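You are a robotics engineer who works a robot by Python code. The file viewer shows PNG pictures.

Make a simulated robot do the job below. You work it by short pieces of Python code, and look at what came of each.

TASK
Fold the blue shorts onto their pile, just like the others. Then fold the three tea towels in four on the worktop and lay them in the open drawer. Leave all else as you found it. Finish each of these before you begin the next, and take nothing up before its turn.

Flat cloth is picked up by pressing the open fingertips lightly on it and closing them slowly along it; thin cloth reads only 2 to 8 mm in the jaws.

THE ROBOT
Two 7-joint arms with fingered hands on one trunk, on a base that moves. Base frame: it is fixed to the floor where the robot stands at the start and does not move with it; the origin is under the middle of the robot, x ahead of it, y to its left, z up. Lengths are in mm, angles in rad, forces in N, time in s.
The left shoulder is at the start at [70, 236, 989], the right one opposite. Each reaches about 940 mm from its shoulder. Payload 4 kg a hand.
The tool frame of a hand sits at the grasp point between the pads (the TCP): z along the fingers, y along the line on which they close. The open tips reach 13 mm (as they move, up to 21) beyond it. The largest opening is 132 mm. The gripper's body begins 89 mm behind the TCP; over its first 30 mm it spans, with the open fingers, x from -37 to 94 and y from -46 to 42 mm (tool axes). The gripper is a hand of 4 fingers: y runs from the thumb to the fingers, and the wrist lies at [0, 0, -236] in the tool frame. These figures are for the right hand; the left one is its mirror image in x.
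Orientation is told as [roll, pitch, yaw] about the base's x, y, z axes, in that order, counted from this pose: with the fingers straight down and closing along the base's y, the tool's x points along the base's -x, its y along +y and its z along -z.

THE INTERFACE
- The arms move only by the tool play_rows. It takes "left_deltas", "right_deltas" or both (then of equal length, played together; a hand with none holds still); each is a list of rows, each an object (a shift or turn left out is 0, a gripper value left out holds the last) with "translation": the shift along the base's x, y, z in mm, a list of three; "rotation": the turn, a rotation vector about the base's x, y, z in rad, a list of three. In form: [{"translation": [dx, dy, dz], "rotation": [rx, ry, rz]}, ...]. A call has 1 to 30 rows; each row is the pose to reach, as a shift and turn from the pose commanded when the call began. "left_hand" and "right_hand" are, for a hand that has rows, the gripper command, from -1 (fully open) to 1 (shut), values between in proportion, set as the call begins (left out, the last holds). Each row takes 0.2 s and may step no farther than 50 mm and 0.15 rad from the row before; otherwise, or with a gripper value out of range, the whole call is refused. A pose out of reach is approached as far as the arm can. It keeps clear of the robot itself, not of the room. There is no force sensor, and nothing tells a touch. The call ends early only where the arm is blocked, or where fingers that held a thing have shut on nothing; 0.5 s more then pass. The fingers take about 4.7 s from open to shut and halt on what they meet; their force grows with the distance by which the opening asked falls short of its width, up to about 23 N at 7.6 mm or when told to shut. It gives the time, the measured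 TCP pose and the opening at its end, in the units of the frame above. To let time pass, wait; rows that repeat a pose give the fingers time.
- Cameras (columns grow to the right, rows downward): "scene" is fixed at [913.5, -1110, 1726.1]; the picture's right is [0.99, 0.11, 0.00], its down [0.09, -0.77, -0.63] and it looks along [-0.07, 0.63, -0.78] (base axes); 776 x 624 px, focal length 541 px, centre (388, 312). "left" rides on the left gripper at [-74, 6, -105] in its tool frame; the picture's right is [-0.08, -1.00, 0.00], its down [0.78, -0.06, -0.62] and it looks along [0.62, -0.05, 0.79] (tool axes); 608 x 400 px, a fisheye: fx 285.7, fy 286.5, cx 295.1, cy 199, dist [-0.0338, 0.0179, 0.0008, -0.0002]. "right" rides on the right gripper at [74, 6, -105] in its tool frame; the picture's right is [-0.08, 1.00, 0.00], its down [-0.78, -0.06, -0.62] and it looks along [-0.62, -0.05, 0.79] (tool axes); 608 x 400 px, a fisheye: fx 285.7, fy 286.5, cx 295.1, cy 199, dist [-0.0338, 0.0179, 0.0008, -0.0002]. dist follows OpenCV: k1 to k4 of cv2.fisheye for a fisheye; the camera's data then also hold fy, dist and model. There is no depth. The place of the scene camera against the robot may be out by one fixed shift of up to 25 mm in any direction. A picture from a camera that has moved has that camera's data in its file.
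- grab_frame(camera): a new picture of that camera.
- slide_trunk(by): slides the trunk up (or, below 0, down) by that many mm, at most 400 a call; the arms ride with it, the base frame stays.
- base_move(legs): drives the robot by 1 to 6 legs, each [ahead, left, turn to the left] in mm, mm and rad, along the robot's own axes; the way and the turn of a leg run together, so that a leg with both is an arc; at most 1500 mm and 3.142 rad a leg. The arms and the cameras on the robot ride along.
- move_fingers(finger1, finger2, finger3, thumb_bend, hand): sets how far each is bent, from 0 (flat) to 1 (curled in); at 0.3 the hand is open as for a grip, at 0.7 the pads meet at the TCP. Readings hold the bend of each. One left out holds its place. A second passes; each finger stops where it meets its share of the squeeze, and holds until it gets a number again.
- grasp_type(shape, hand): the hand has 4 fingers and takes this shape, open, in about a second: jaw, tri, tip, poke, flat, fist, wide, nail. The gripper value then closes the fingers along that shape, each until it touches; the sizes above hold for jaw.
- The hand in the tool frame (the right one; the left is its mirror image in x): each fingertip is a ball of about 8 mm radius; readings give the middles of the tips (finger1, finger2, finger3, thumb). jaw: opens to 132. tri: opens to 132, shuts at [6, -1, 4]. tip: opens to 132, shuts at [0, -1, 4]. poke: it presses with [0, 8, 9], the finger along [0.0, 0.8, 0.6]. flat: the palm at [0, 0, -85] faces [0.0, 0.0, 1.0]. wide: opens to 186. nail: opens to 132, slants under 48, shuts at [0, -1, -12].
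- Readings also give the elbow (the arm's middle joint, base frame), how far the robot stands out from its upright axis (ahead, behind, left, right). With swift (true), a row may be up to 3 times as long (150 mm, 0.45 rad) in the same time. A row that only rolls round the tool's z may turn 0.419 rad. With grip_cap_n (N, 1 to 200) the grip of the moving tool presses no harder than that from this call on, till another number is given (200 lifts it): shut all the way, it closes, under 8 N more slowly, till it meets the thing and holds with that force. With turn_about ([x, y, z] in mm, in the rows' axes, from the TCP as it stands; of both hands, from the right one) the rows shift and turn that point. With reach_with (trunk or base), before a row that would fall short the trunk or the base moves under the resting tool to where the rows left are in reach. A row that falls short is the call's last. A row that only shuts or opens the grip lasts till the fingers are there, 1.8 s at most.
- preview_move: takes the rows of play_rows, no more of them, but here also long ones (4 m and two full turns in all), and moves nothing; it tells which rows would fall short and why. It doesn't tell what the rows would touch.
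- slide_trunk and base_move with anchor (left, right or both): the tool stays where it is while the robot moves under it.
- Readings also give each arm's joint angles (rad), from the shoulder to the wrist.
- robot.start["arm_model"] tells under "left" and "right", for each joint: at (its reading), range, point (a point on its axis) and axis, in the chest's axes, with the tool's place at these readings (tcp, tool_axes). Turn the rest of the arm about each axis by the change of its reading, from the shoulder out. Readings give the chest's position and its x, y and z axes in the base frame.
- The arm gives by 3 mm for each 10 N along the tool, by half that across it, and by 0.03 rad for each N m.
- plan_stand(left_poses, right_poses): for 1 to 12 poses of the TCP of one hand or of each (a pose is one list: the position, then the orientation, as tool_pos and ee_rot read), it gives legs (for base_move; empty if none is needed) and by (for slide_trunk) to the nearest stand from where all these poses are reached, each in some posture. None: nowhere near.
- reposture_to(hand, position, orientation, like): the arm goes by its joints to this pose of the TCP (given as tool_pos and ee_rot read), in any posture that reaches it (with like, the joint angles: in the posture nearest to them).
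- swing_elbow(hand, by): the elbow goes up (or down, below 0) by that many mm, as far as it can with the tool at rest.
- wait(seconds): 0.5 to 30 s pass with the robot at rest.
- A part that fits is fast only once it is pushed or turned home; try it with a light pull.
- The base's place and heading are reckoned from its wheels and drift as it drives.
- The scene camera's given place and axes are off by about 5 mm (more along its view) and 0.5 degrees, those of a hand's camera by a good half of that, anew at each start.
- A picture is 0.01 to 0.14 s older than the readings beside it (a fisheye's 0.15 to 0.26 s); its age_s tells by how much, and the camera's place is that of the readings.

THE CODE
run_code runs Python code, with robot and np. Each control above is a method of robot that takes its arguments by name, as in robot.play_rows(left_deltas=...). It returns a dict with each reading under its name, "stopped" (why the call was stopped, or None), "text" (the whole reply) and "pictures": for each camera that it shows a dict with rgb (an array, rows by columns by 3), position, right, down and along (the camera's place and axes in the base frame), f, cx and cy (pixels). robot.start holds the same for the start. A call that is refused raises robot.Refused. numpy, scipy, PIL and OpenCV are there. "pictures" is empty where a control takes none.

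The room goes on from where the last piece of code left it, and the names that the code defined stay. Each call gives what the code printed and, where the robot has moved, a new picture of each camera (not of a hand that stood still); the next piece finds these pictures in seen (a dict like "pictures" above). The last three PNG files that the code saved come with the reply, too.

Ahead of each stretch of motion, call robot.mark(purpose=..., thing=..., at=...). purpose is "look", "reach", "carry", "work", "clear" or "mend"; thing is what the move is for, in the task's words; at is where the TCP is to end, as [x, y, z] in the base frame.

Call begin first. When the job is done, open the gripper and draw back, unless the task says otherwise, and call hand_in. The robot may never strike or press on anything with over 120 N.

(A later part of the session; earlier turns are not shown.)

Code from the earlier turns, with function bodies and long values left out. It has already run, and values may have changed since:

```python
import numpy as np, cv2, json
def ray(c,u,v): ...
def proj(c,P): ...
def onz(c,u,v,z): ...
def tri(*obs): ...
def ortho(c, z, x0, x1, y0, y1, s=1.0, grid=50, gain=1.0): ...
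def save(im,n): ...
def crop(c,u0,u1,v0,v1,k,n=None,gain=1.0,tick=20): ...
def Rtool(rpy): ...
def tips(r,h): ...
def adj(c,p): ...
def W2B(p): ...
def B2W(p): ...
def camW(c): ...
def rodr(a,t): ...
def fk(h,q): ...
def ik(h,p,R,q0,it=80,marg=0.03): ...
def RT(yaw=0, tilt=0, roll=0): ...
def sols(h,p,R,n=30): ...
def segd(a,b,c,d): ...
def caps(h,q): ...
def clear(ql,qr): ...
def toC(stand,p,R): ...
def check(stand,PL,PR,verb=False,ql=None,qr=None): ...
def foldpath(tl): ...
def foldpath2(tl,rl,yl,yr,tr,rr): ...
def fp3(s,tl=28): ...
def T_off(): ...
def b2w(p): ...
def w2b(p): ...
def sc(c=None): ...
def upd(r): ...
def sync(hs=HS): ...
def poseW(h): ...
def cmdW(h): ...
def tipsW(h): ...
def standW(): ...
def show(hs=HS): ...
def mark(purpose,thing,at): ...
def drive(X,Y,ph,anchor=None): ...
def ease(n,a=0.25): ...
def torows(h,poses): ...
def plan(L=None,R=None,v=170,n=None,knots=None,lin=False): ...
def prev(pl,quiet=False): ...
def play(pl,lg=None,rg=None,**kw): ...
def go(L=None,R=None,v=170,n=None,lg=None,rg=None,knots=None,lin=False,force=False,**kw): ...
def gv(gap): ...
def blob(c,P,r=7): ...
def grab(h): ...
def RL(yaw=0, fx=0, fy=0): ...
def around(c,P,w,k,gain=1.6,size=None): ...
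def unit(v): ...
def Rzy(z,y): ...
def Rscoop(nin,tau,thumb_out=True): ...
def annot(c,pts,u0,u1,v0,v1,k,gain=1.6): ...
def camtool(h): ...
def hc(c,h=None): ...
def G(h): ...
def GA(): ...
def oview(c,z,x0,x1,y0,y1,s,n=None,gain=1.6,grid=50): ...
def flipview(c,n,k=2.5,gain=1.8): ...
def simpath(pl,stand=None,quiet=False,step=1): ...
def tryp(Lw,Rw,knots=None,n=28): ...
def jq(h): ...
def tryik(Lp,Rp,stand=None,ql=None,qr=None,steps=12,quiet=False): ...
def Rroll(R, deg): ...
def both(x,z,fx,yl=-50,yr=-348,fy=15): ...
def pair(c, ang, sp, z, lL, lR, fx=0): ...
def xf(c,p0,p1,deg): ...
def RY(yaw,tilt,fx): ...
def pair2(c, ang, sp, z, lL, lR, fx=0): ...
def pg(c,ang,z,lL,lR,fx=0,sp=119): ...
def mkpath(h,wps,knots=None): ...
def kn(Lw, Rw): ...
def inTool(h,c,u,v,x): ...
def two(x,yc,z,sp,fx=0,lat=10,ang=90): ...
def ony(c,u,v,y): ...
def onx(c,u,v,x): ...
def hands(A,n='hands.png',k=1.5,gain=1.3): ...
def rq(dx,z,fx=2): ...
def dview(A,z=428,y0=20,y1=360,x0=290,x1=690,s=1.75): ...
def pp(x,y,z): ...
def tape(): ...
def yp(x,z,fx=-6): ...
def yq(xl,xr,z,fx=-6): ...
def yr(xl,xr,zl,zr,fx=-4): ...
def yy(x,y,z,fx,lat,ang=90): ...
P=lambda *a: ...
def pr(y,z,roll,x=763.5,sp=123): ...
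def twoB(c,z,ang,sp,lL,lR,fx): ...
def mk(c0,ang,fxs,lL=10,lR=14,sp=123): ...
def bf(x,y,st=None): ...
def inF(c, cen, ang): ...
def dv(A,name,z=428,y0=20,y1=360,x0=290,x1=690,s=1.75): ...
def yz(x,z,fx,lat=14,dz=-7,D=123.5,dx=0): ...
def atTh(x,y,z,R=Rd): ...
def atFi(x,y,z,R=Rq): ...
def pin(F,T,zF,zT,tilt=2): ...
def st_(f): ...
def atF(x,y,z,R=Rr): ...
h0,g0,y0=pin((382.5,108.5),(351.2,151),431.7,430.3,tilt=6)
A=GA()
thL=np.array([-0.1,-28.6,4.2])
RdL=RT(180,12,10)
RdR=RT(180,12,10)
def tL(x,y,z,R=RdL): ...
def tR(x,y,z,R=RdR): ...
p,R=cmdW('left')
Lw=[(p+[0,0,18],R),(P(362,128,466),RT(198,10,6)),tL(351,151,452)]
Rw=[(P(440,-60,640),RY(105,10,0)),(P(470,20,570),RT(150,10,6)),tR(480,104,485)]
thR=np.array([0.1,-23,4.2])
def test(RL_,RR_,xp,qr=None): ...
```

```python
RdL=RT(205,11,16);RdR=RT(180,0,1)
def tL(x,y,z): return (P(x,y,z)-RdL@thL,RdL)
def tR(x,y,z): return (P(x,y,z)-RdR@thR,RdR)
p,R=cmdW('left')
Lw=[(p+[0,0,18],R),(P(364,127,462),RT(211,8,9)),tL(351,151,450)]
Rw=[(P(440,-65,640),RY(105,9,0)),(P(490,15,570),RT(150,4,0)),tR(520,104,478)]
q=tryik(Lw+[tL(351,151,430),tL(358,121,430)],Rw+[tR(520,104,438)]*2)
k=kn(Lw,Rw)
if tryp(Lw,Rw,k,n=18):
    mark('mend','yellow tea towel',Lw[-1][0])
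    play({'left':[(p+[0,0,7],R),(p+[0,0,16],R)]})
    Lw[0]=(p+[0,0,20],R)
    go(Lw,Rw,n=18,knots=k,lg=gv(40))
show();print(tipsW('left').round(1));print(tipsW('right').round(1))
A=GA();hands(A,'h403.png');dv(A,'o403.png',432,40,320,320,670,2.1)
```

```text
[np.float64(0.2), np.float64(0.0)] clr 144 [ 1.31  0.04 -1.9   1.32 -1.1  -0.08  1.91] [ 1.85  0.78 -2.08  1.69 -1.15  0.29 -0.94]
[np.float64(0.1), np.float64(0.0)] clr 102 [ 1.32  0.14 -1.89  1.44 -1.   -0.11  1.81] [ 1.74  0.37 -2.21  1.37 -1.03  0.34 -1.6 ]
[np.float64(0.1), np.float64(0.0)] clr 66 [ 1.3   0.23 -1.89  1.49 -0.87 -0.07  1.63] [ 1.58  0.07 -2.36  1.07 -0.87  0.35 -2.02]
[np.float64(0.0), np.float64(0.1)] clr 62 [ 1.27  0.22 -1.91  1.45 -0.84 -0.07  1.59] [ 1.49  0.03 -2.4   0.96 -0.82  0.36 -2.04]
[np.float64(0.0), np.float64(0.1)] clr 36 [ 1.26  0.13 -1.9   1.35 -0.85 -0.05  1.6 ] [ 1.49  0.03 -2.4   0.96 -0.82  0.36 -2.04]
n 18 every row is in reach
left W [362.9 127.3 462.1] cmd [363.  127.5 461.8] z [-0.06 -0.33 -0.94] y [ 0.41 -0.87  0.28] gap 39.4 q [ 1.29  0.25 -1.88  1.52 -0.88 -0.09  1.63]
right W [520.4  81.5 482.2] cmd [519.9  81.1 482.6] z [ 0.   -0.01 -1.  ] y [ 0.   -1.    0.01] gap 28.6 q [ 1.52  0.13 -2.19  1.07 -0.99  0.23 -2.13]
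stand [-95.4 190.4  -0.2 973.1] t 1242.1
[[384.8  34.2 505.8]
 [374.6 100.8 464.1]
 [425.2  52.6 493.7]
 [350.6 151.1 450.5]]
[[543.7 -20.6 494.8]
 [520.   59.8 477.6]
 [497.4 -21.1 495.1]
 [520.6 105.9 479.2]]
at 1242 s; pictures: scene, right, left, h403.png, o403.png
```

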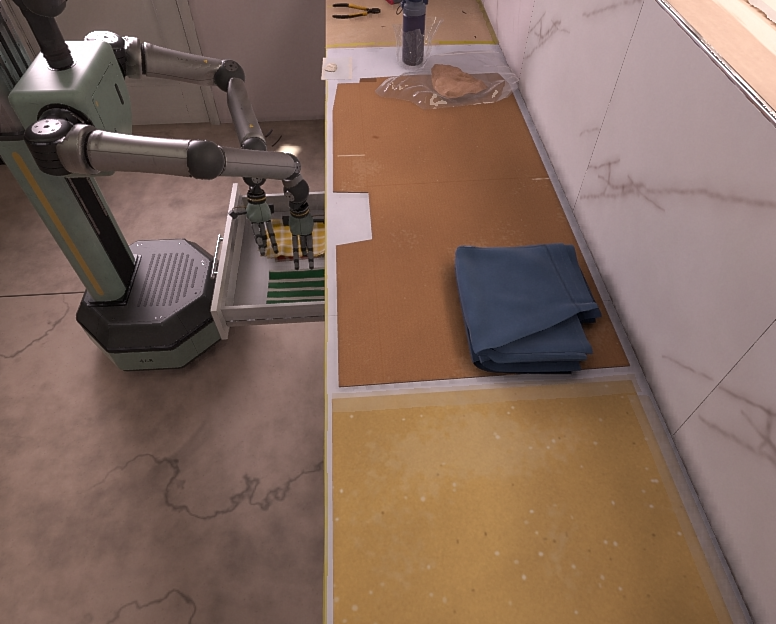

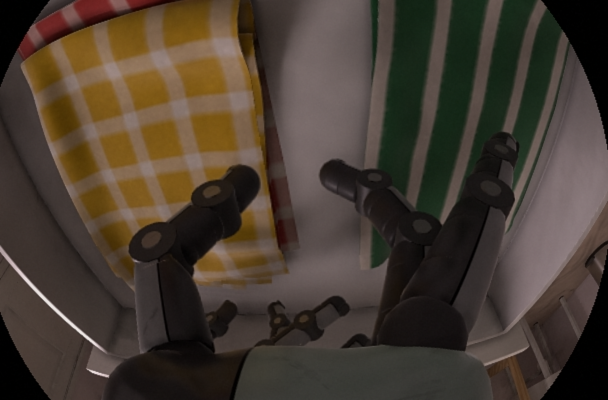

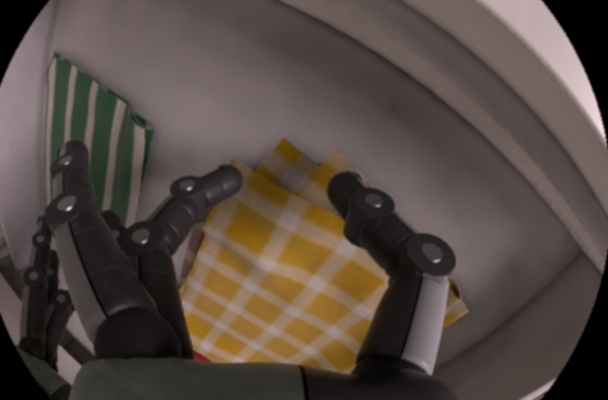

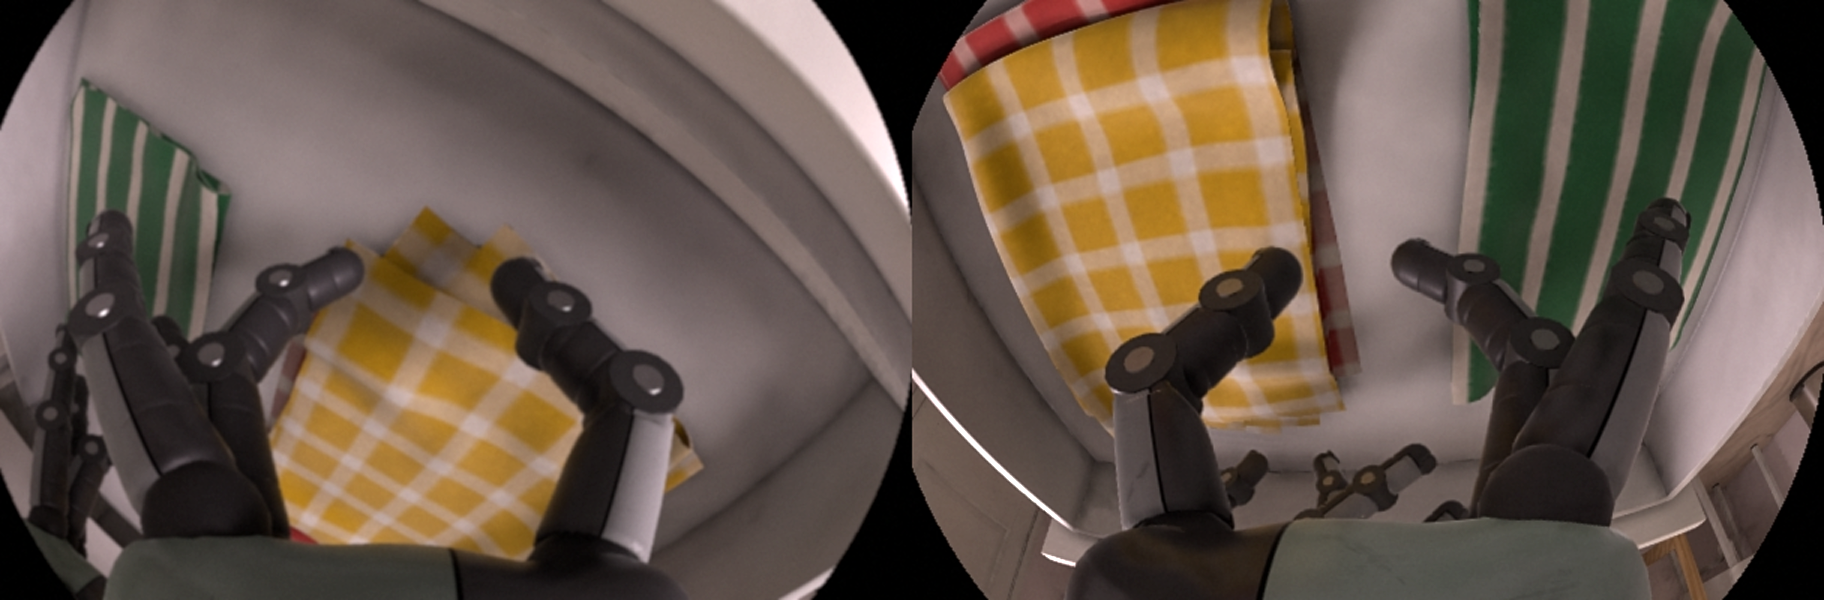

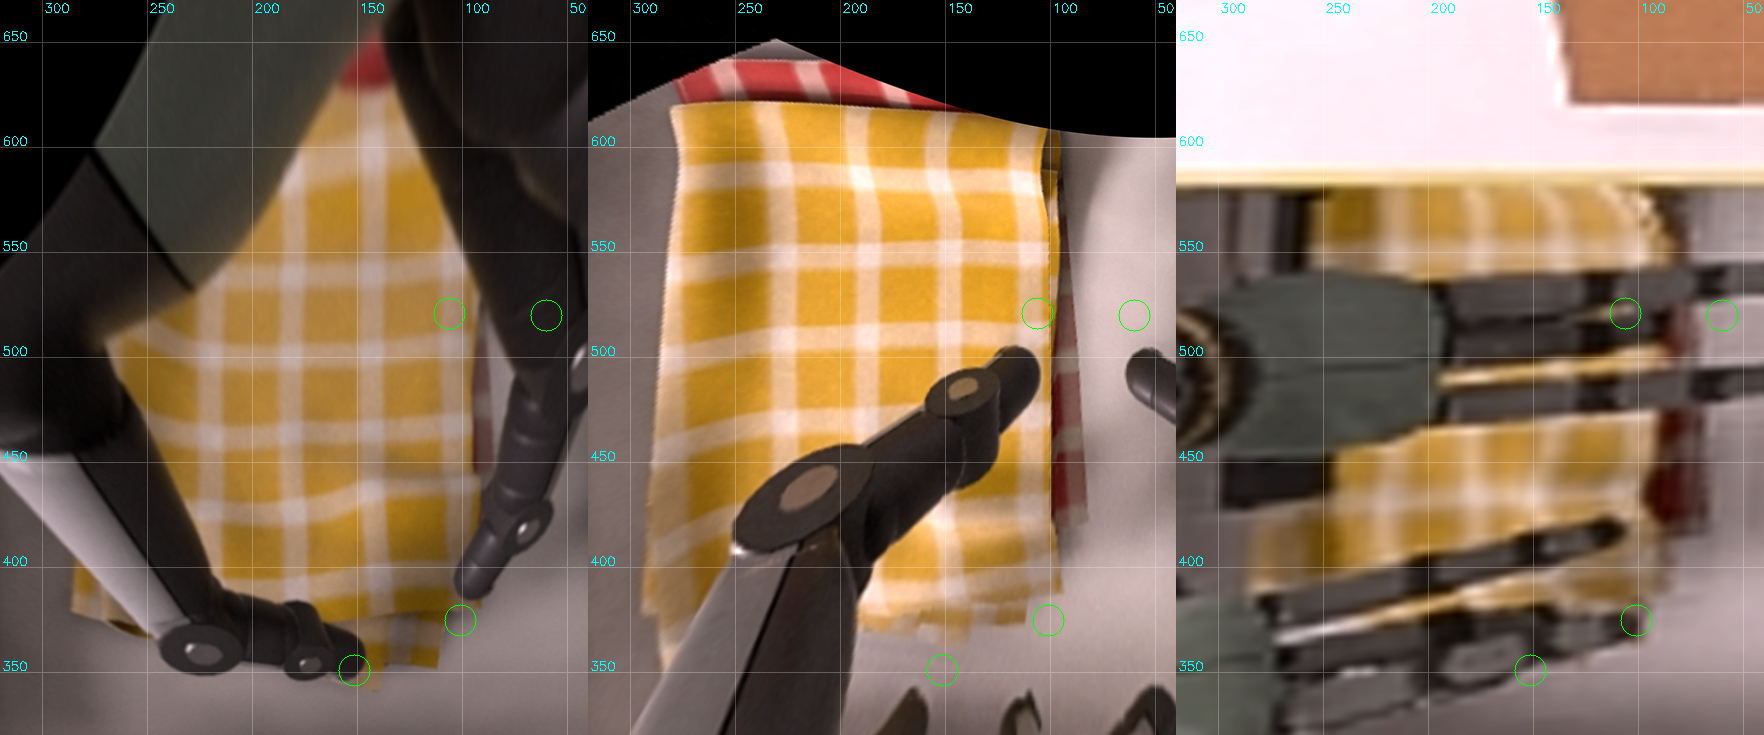

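```python
go([tL(349.8,149,436),tL(349.8,149,430.3)],[tR(518,102.5,452),tR(518,102.5,438.5)],n=6)
show();print(tipsW('left').round(1)[3]);print(tipsW('right').round(1))
A=GA();hands(A,'h404.png');im=oview(A['left'],423,310,450,60,240,6,'o404.png',1.5,10)
```

```text
left W [362.  125.9 443.3] cmd [361.8 125.5 442.1] z [-0.06 -0.33 -0.94] y [ 0.41 -0.87  0.28] gap 39.4 q [ 1.26  0.23 -1.89  1.48 -0.86 -0.09  1.6 ]
right W [518.2  80.  443.3] cmd [517.9  79.6 443.1] z [ 0.   -0.01 -1.  ] y [ 0.   -1.    0.01] gap 28.6 q [ 1.45  0.1  -2.22  0.98 -0.94  0.23 -2.15]
stand [-95.4 190.4  -0.2 973.3] t 1243.8
[349.8 150.6 432.4]
[[541.3 -22.2 455.8]
 [517.7  58.3 438.7]
 [495.  -22.6 456.1]
 [518.4 104.4 440.3]]
at 1244 s; pictures: scene, right, left, h404.png, o404.png
```

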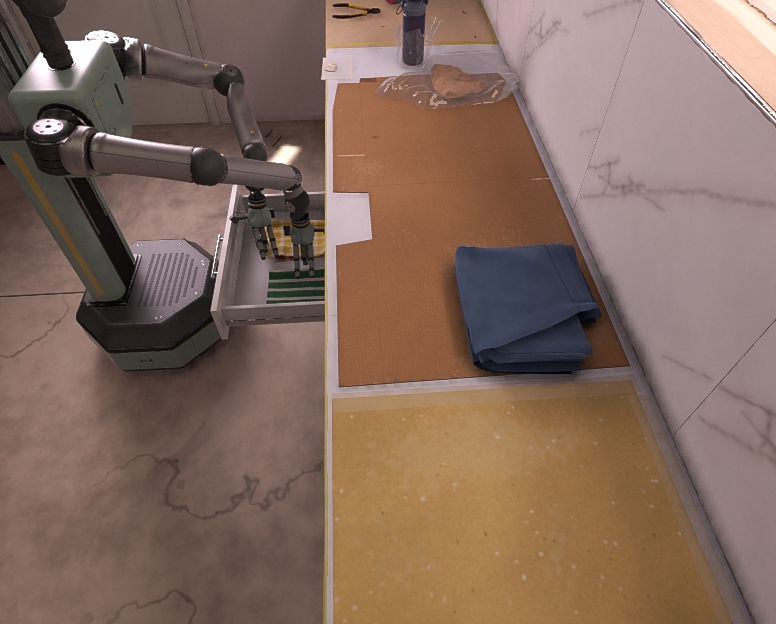

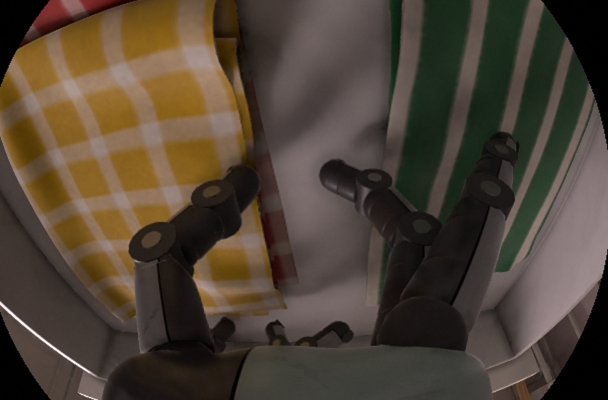

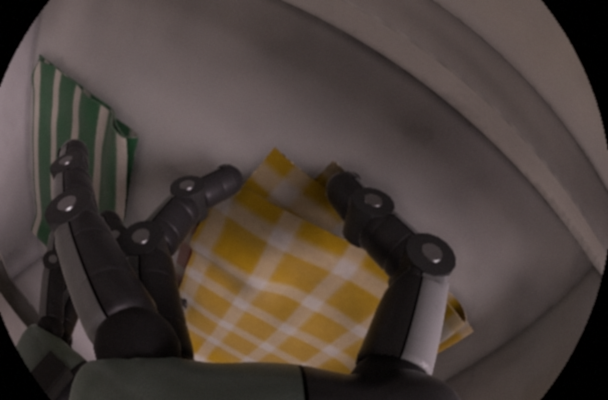

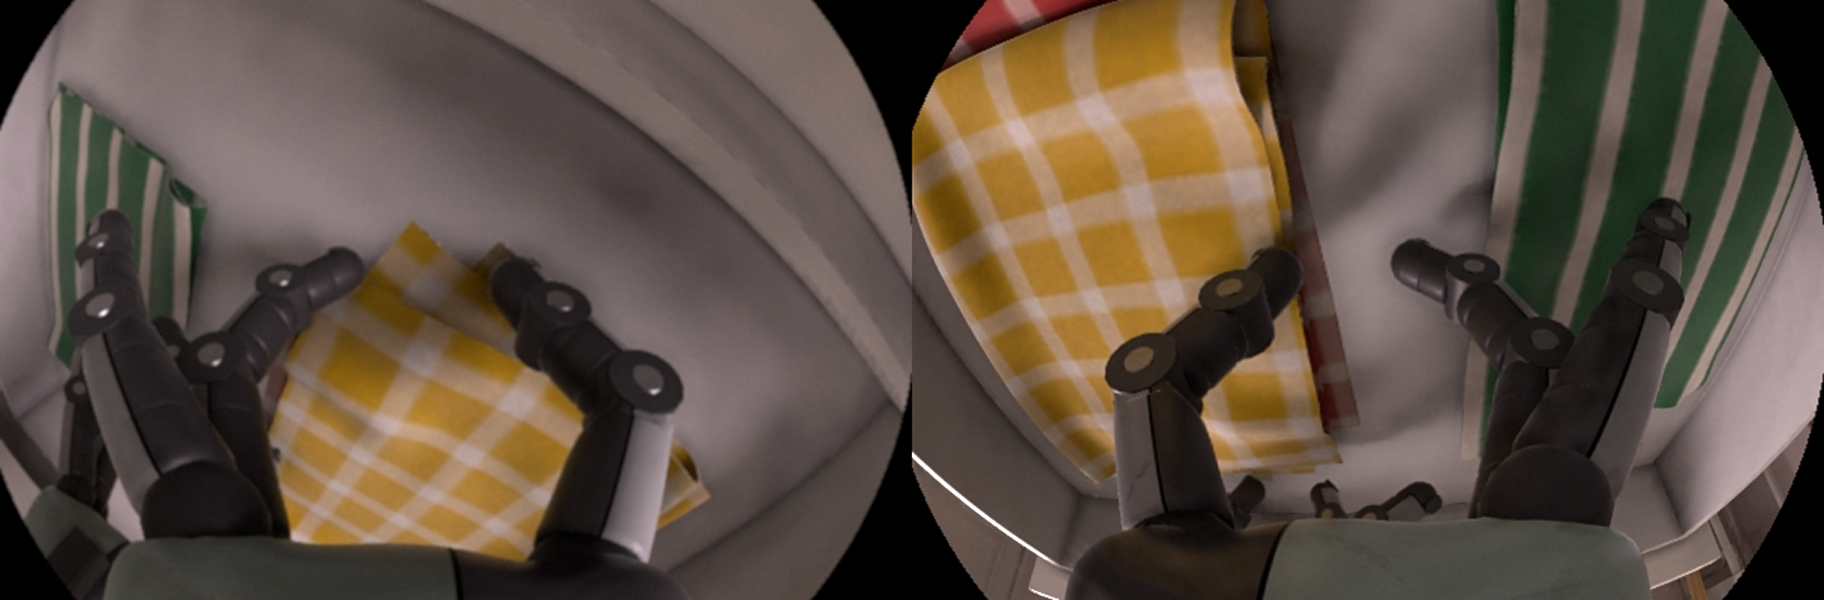

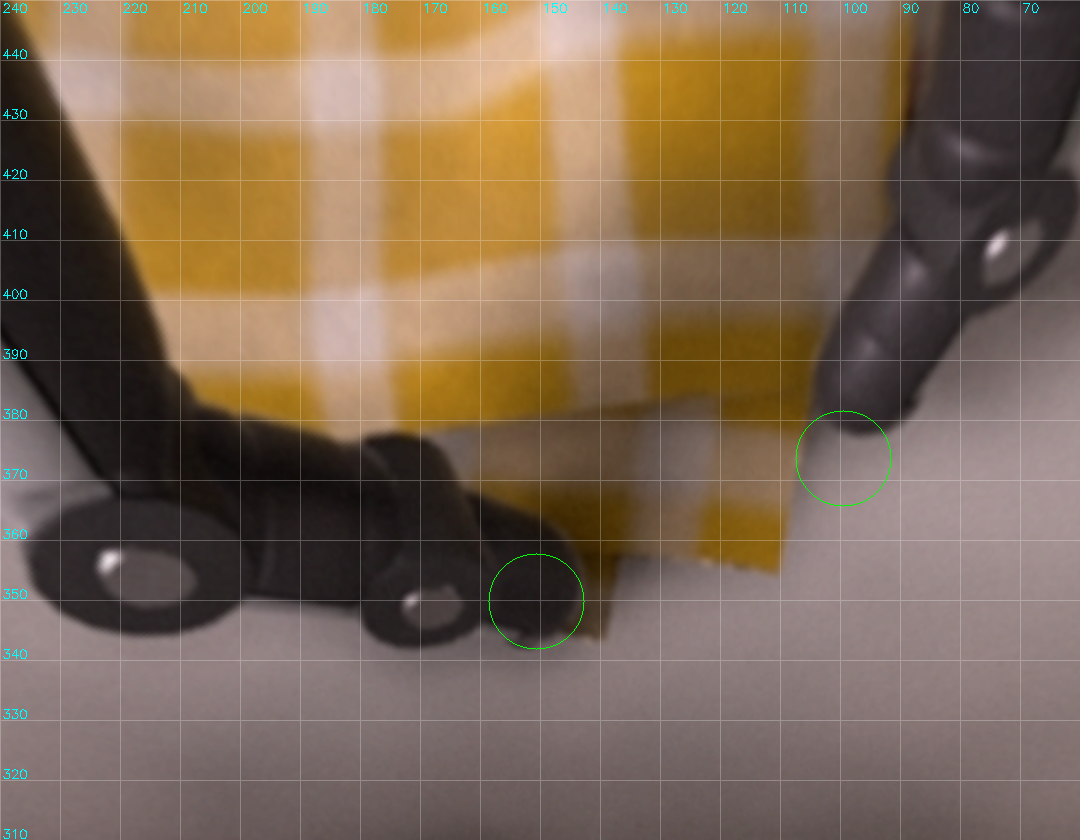

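```python
st=standW()
ql,e=ik('left',*toC(st,*tL(364,118,430)),jq('left'),it=200)
print('now',clear(jq('left'),jq('right')))
for xp in (450,470,490):
    for yaw,tilt,roll in ((180,0,0),(180,8,0),(180,14,-2),(160,10,0),(160,16,-2),(140,18,0)):
        R=RT(yaw,tilt,roll);p=P(xp,104,437)-R@thR
        qr,e=ik('right',*toC(st,p,R),jq('right'),it=300)
        print(xp,yaw,tilt,roll,round(float(e),1),round(float(clear(ql,qr))),end=' | ')
    print()
```

```text
now 70.2899894339428
450 180 0 0 0.3 -14 | 450 180 8 0 0.1 -1 | 450 180 14 -2 0.3 10 | 450 160 10 0 0.3 -3 | 450 160 16 -2 0.3 8 | 450 140 18 0 0.2 1 | 
470 180 0 0 0.2 3 | 470 180 8 0 0.0 17 | 470 180 14 -2 0.0 28 | 470 160 10 0 0.2 14 | 470 160 16 -2 0.1 25 | 470 140 18 0 0.1 20 | 
490 180 0 0 0.0 22 | 490 180 8 0 0.3 35 | 490 180 14 -2 0.1 32 | 490 160 10 0 0.1 32 | 490 160 16 -2 0.1 43 | 490 140 18 0 0.1 37 |
at 1244 s; pictures: none, as the robot has not moved
```

```python
R1=RdR;RdR=RT(180,14,0)
mark('mend','yellow tea towel',tR(473,102,436)[0])
po=[(P(516,102.5,452)-R1@thR,R1),(P(503,102,460)-RT(180,5,0)@thR,RT(180,5,0)),(P(486,102,460)-RT(180,10,0)@thR,RT(180,10,0)),tR(474,102,454),tR(473,102,444),tR(473,102,435)]
print(prev({'right':po}))
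play({'right':po})
show();print(tipsW('right').round(1),clear(jq('left'),jq('right')))
A=GA();hands(A,'h405.png')
```

```text
n 6 every row is in reach
True
left W [362.2 125.4 443.9] cmd [361.8 125.5 442.1] z [-0.05 -0.33 -0.94] y [ 0.41 -0.87  0.28] gap 38.9 q [ 1.26  0.23 -1.89  1.48 -0.86 -0.1   1.6 ]
right W [474.9  79.8 440.1] cmd [473.9  79.  439.1] z [-0.24  0.01 -0.97] y [ 0.   -1.   -0.01] gap 27.8 q [ 1.38  0.01 -2.23  0.75 -1.11  0.51 -2.31]
stand [-95.4 190.4  -0.2 973.1] t 1245.5
[[500.1 -22.6 444.4]
 [473.3  58.2 435.3]
 [455.3 -23.2 455.9]
 [474.1 102.5 437.3]] 57.04345820931945
at 1245 s; pictures: scene, right, h405.png
```

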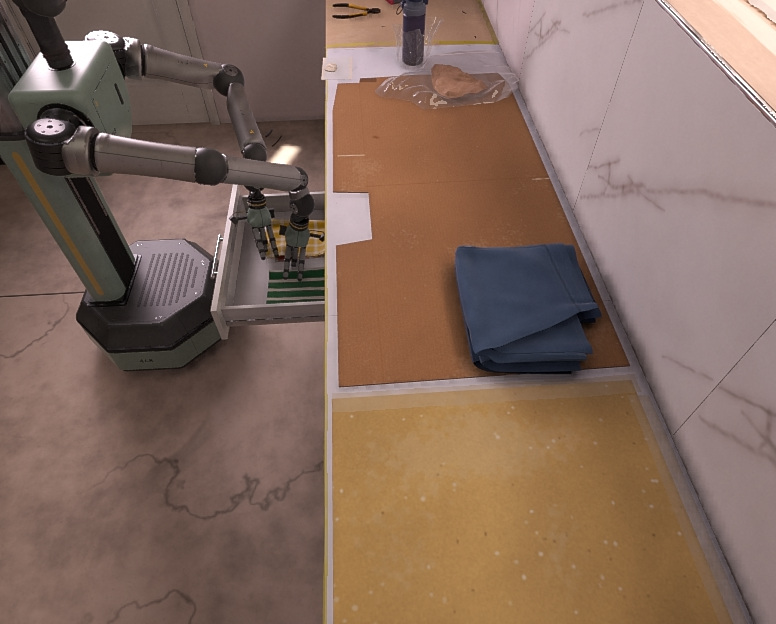

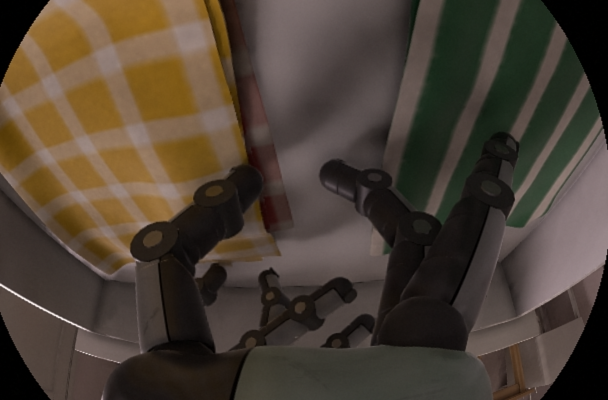

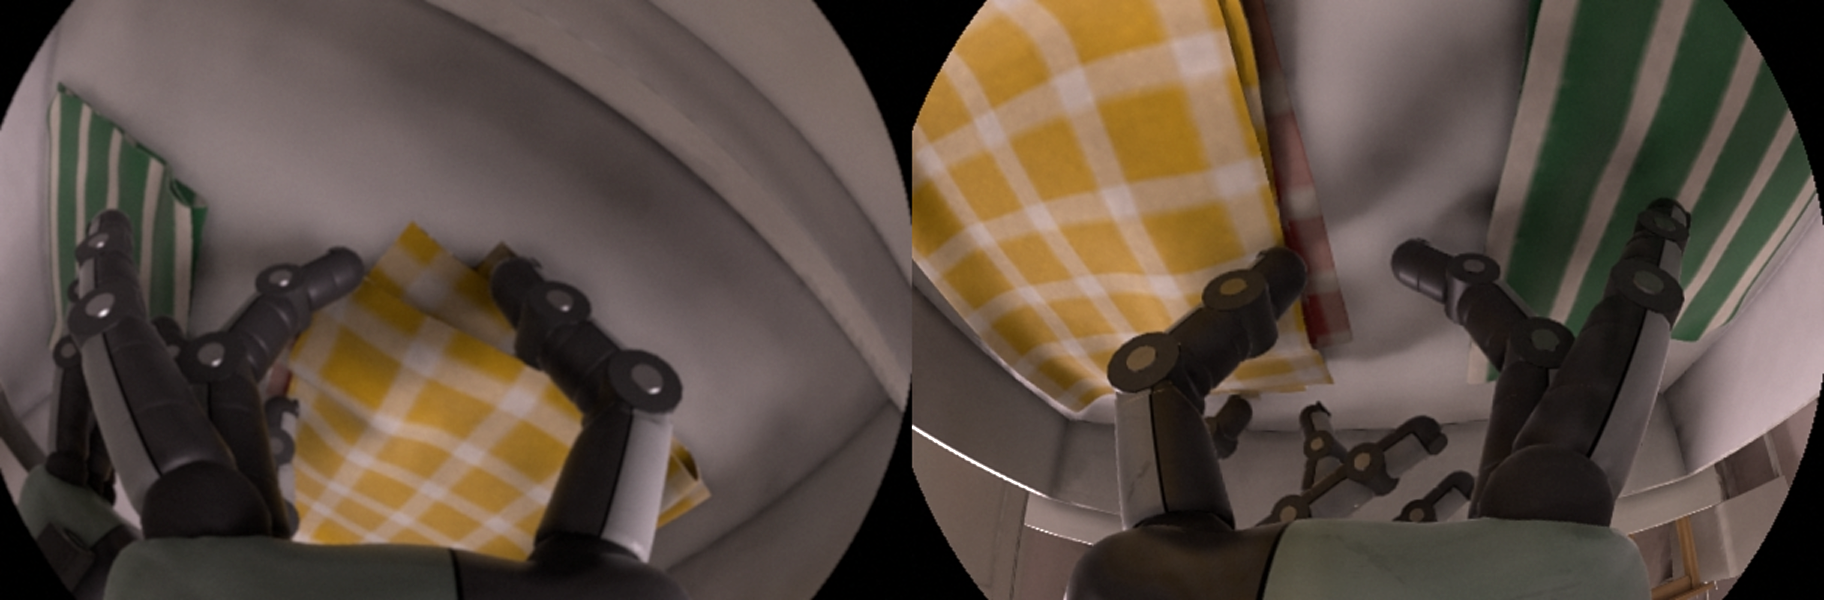

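```python
mark('mend','yellow tea towel',tL(361,118,430.6)[0])
po=[tL(349.8+11.2*f**1.3,149-31*f,430.6) for f in np.linspace(0,1,9)[1:]]
play({'left':po})
show();print(tipsW('left').round(1)[3],clear(jq('left'),jq('right')))
A=GA();hands(A,'h406.png');im=oview(A['left'],423,310,450,60,300,5,'o406.png',1.5,10)
```

```text
left W [372.7  95.  444.1] cmd [373.   94.5 442.4] z [-0.05 -0.32 -0.94] y [ 0.41 -0.87  0.27] gap 39.2 q [ 1.27  0.13 -1.9   1.38 -0.86 -0.06  1.61]
right W [475.5  79.  441. ] cmd [473.9  79.  439.1] z [-0.24  0.01 -0.97] y [ 0.   -1.   -0.02] gap 25.4 q [ 1.39  0.01 -2.23  0.75 -1.11  0.51 -2.31]
stand [-95.4 190.4  -0.2 972.7] t 1247.6
[359.9 119.2 431.8] 34.48853736787245
at 1248 s; pictures: scene, left, h406.png, o406.png
```

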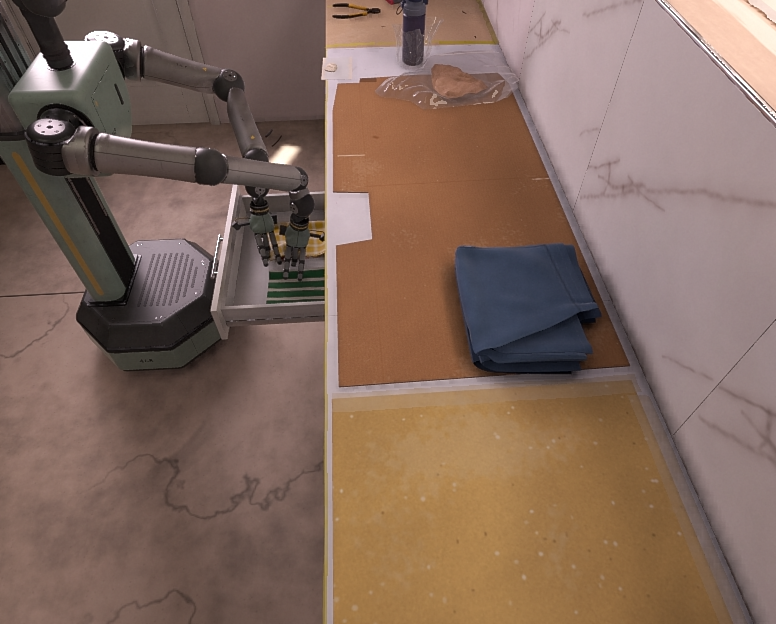

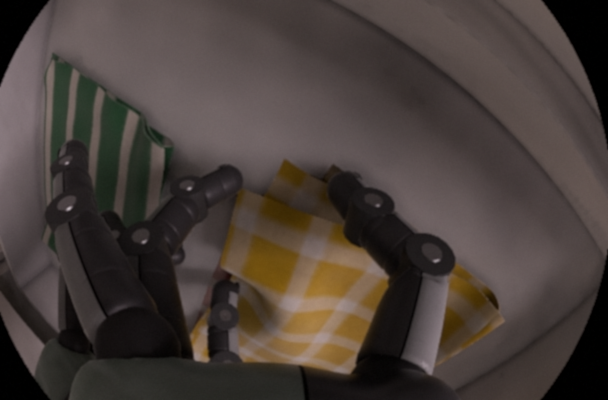

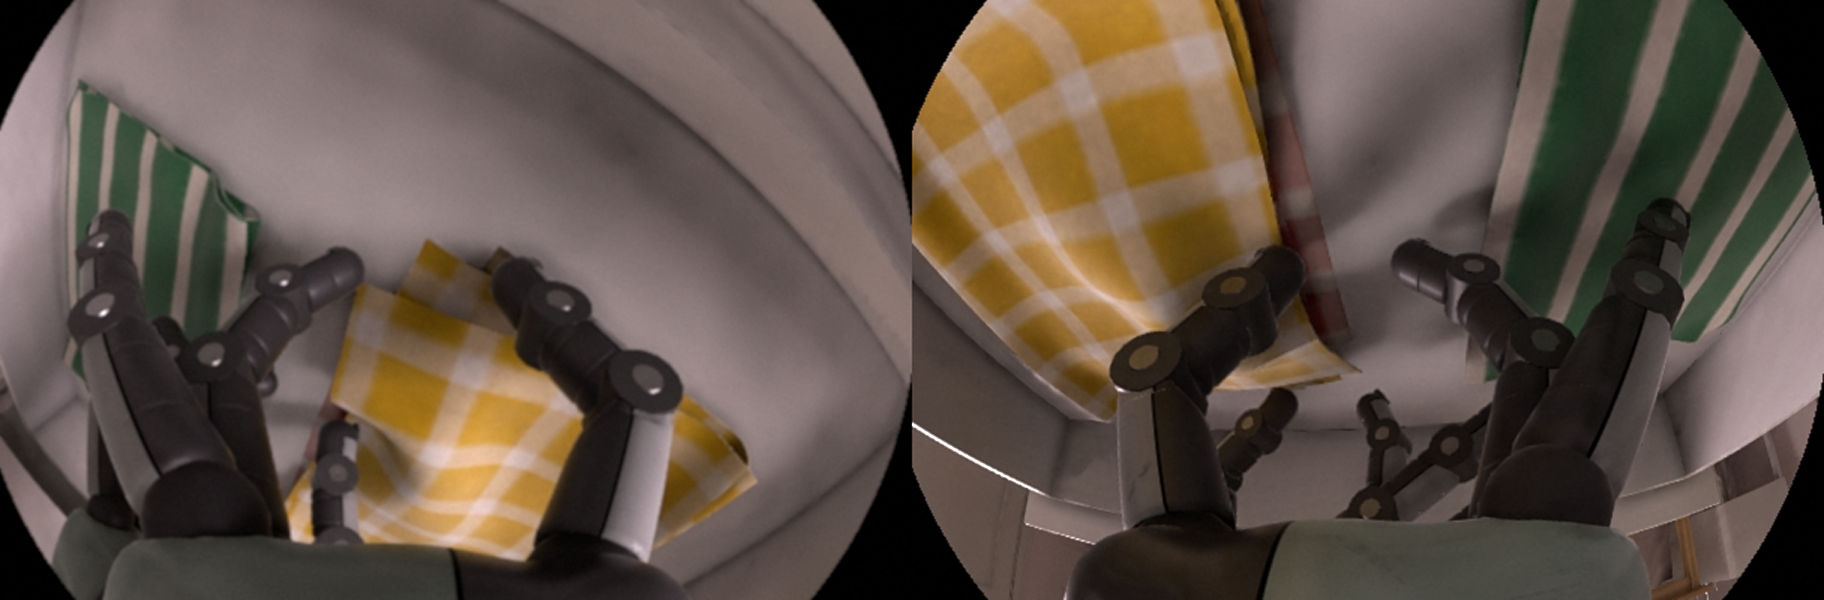

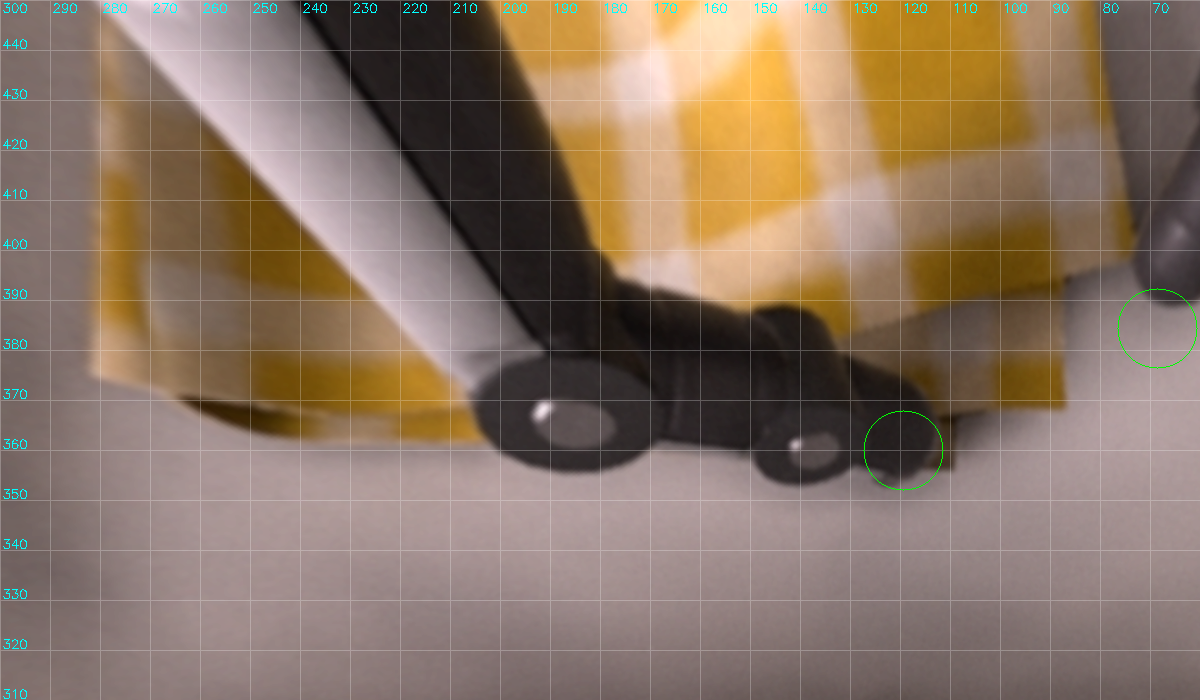

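```python
mark('clear','yellow tea towel',P(470,-20,600))
p,R=cmdW('right')
go(None,[(p+[0,-1,14],R),(p+[0,-15,60],RT(175,10,0)),(P(455,-40,620),RT(130,8,0))],n=12)
B=GA()
p,R=cmdW('left')
mark('mend','yellow tea towel',P(385,200,520))
go([(p+[0,0,12],R),(p+[2,15,45],RT(200,11,13)),(P(385,190,530),RT(180,10,3))],None,n=10)
show()
A=GA();hands(A,'h407.png');crop(A['left'],80,440,20,280,4,'c407.png',1.4);dv(A,'o407.png',428,40,320,320,670,2.1)
```

```text
left W [385.3 189.5 530.4] cmd [385. 190. 530.] z [-0.17 -0.05 -0.98] y [ 0.   -1.    0.05] gap 39.7 q [ 1.54  0.15 -1.96  1.44 -1.17  0.19  1.31]
right W [455.7 -41.2 619.4] cmd [455. -40. 620.] z [-0.09  0.11 -0.99] y [-0.76 -0.65 -0.01] gap 27.3 q [ 1.76  0.67 -2.    1.58 -1.22  0.28 -1.38]
stand [-95.4 190.4  -0.2 973.7] t 1253.2
at 1253 s; pictures: scene, right, left, h407.png, c407.png, o407.png
```

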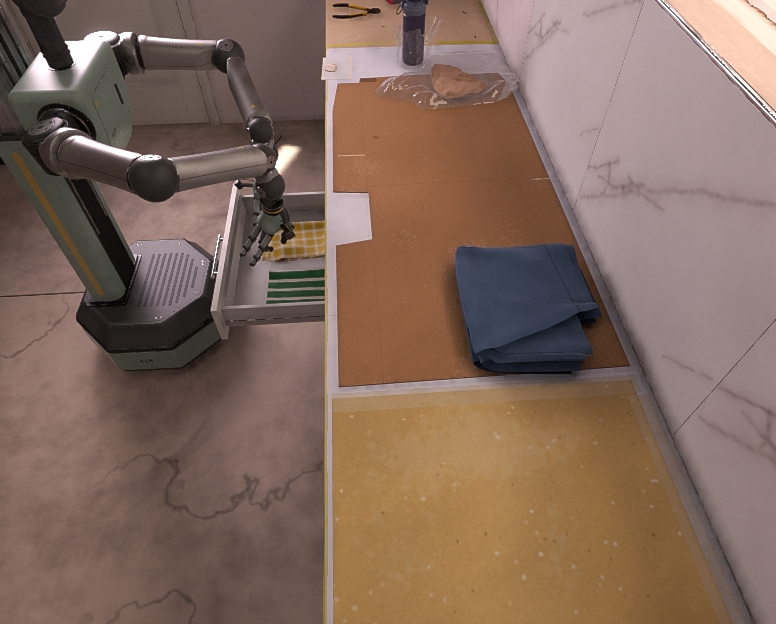

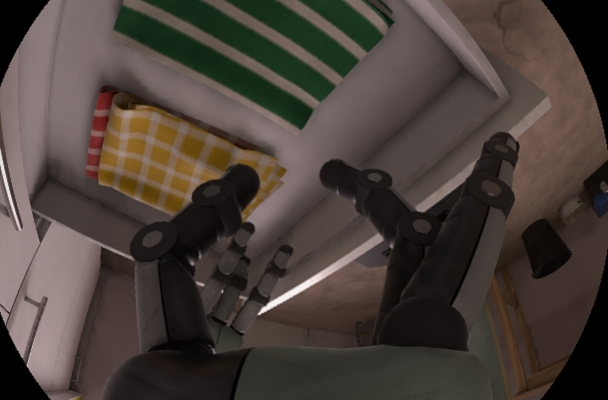

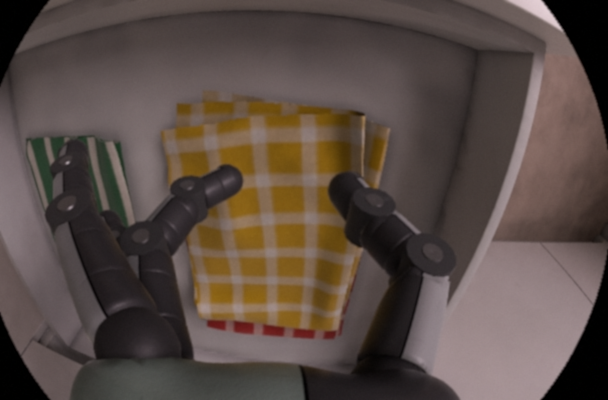

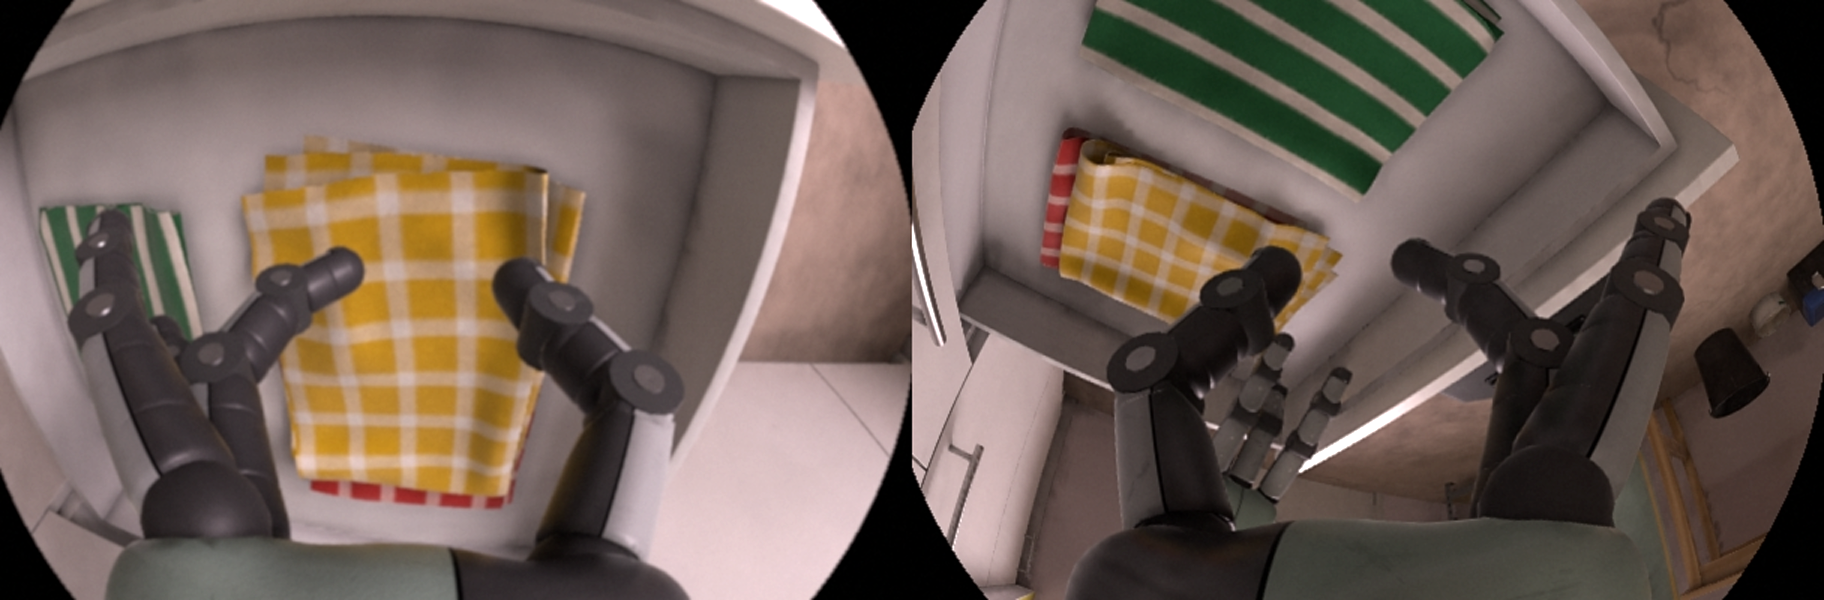

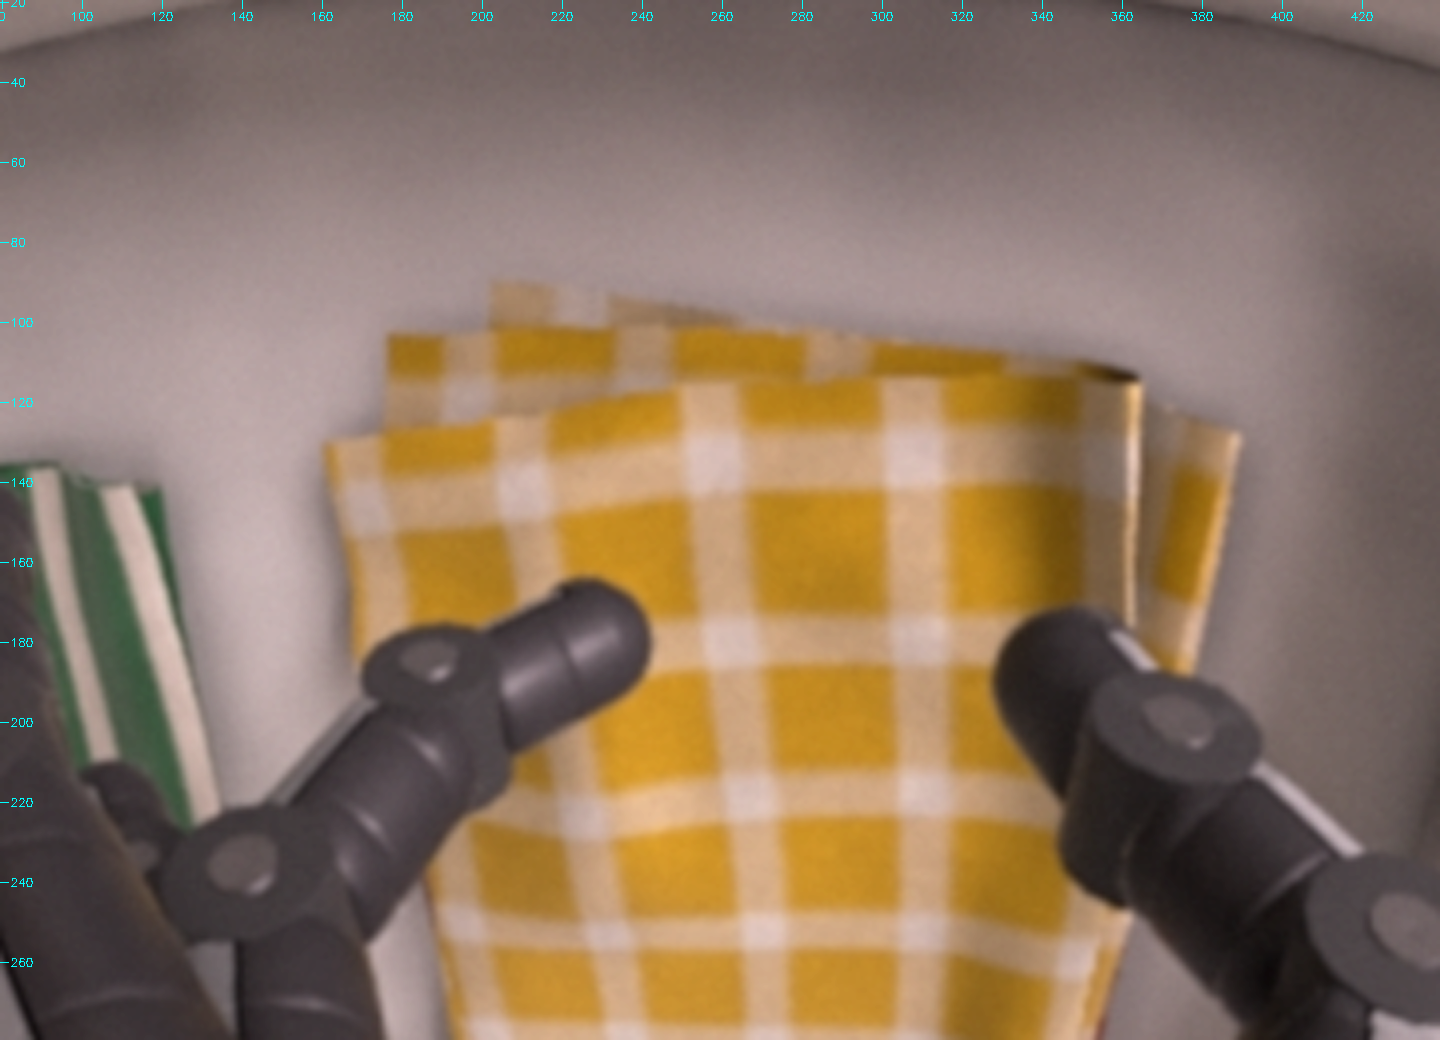

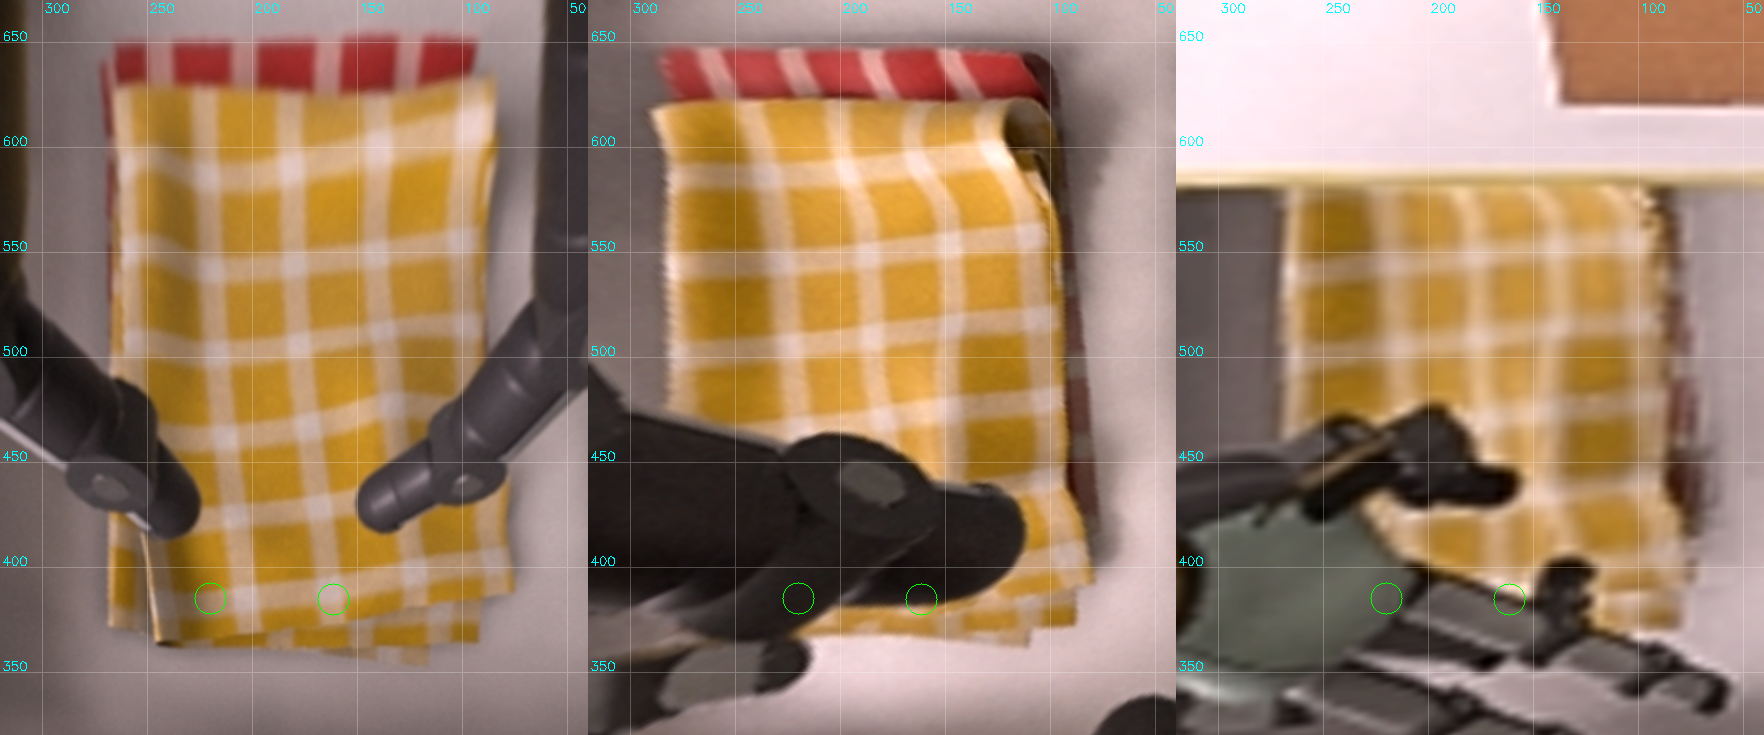

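```python
fi=np.array([-0.3,27.8,5.3]);Rq=RT(180,12,-3)
def atFi(x,y,z,R=Rq): return (P(x,y,z)-R@fi,R)
mark('mend','yellow tea towel',atFi(378,207,436.3)[0])
go([(atFi(379,203,478)[0],RT(180,12,0)),atFi(378,207,450),atFi(378,207,436)],None,n=8)
show();print(tipsW('left').round(1))
A=GA();crop(A['left'],100,460,80,300,4,'c408.png',1.5)
```

```text
left W [379.7 235.  443. ] cmd [379.4 234.5 442.6] z [-0.21  0.05 -0.98] y [ 0.   -1.   -0.05] gap 39.7 q [ 1.41  0.09 -2.09  1.26 -1.13  0.18  1.21]
right W [455.7 -41.2 619.4] cmd [455. -40. 620.] z [-0.09  0.11 -0.99] y [-0.76 -0.65 -0.01] gap 27.3 q [ 1.76  0.67 -2.    1.58 -1.22  0.28 -1.38]
stand [-95.4 190.4  -0.2 973.2] t 1255.2
[[360.3 132.3 454.3]
 [378.9 207.  435.6]
 [404.5 135.8 442. ]
 [379.3 265.4 440.7]]
at 1255 s; pictures: scene, left, c408.png
```

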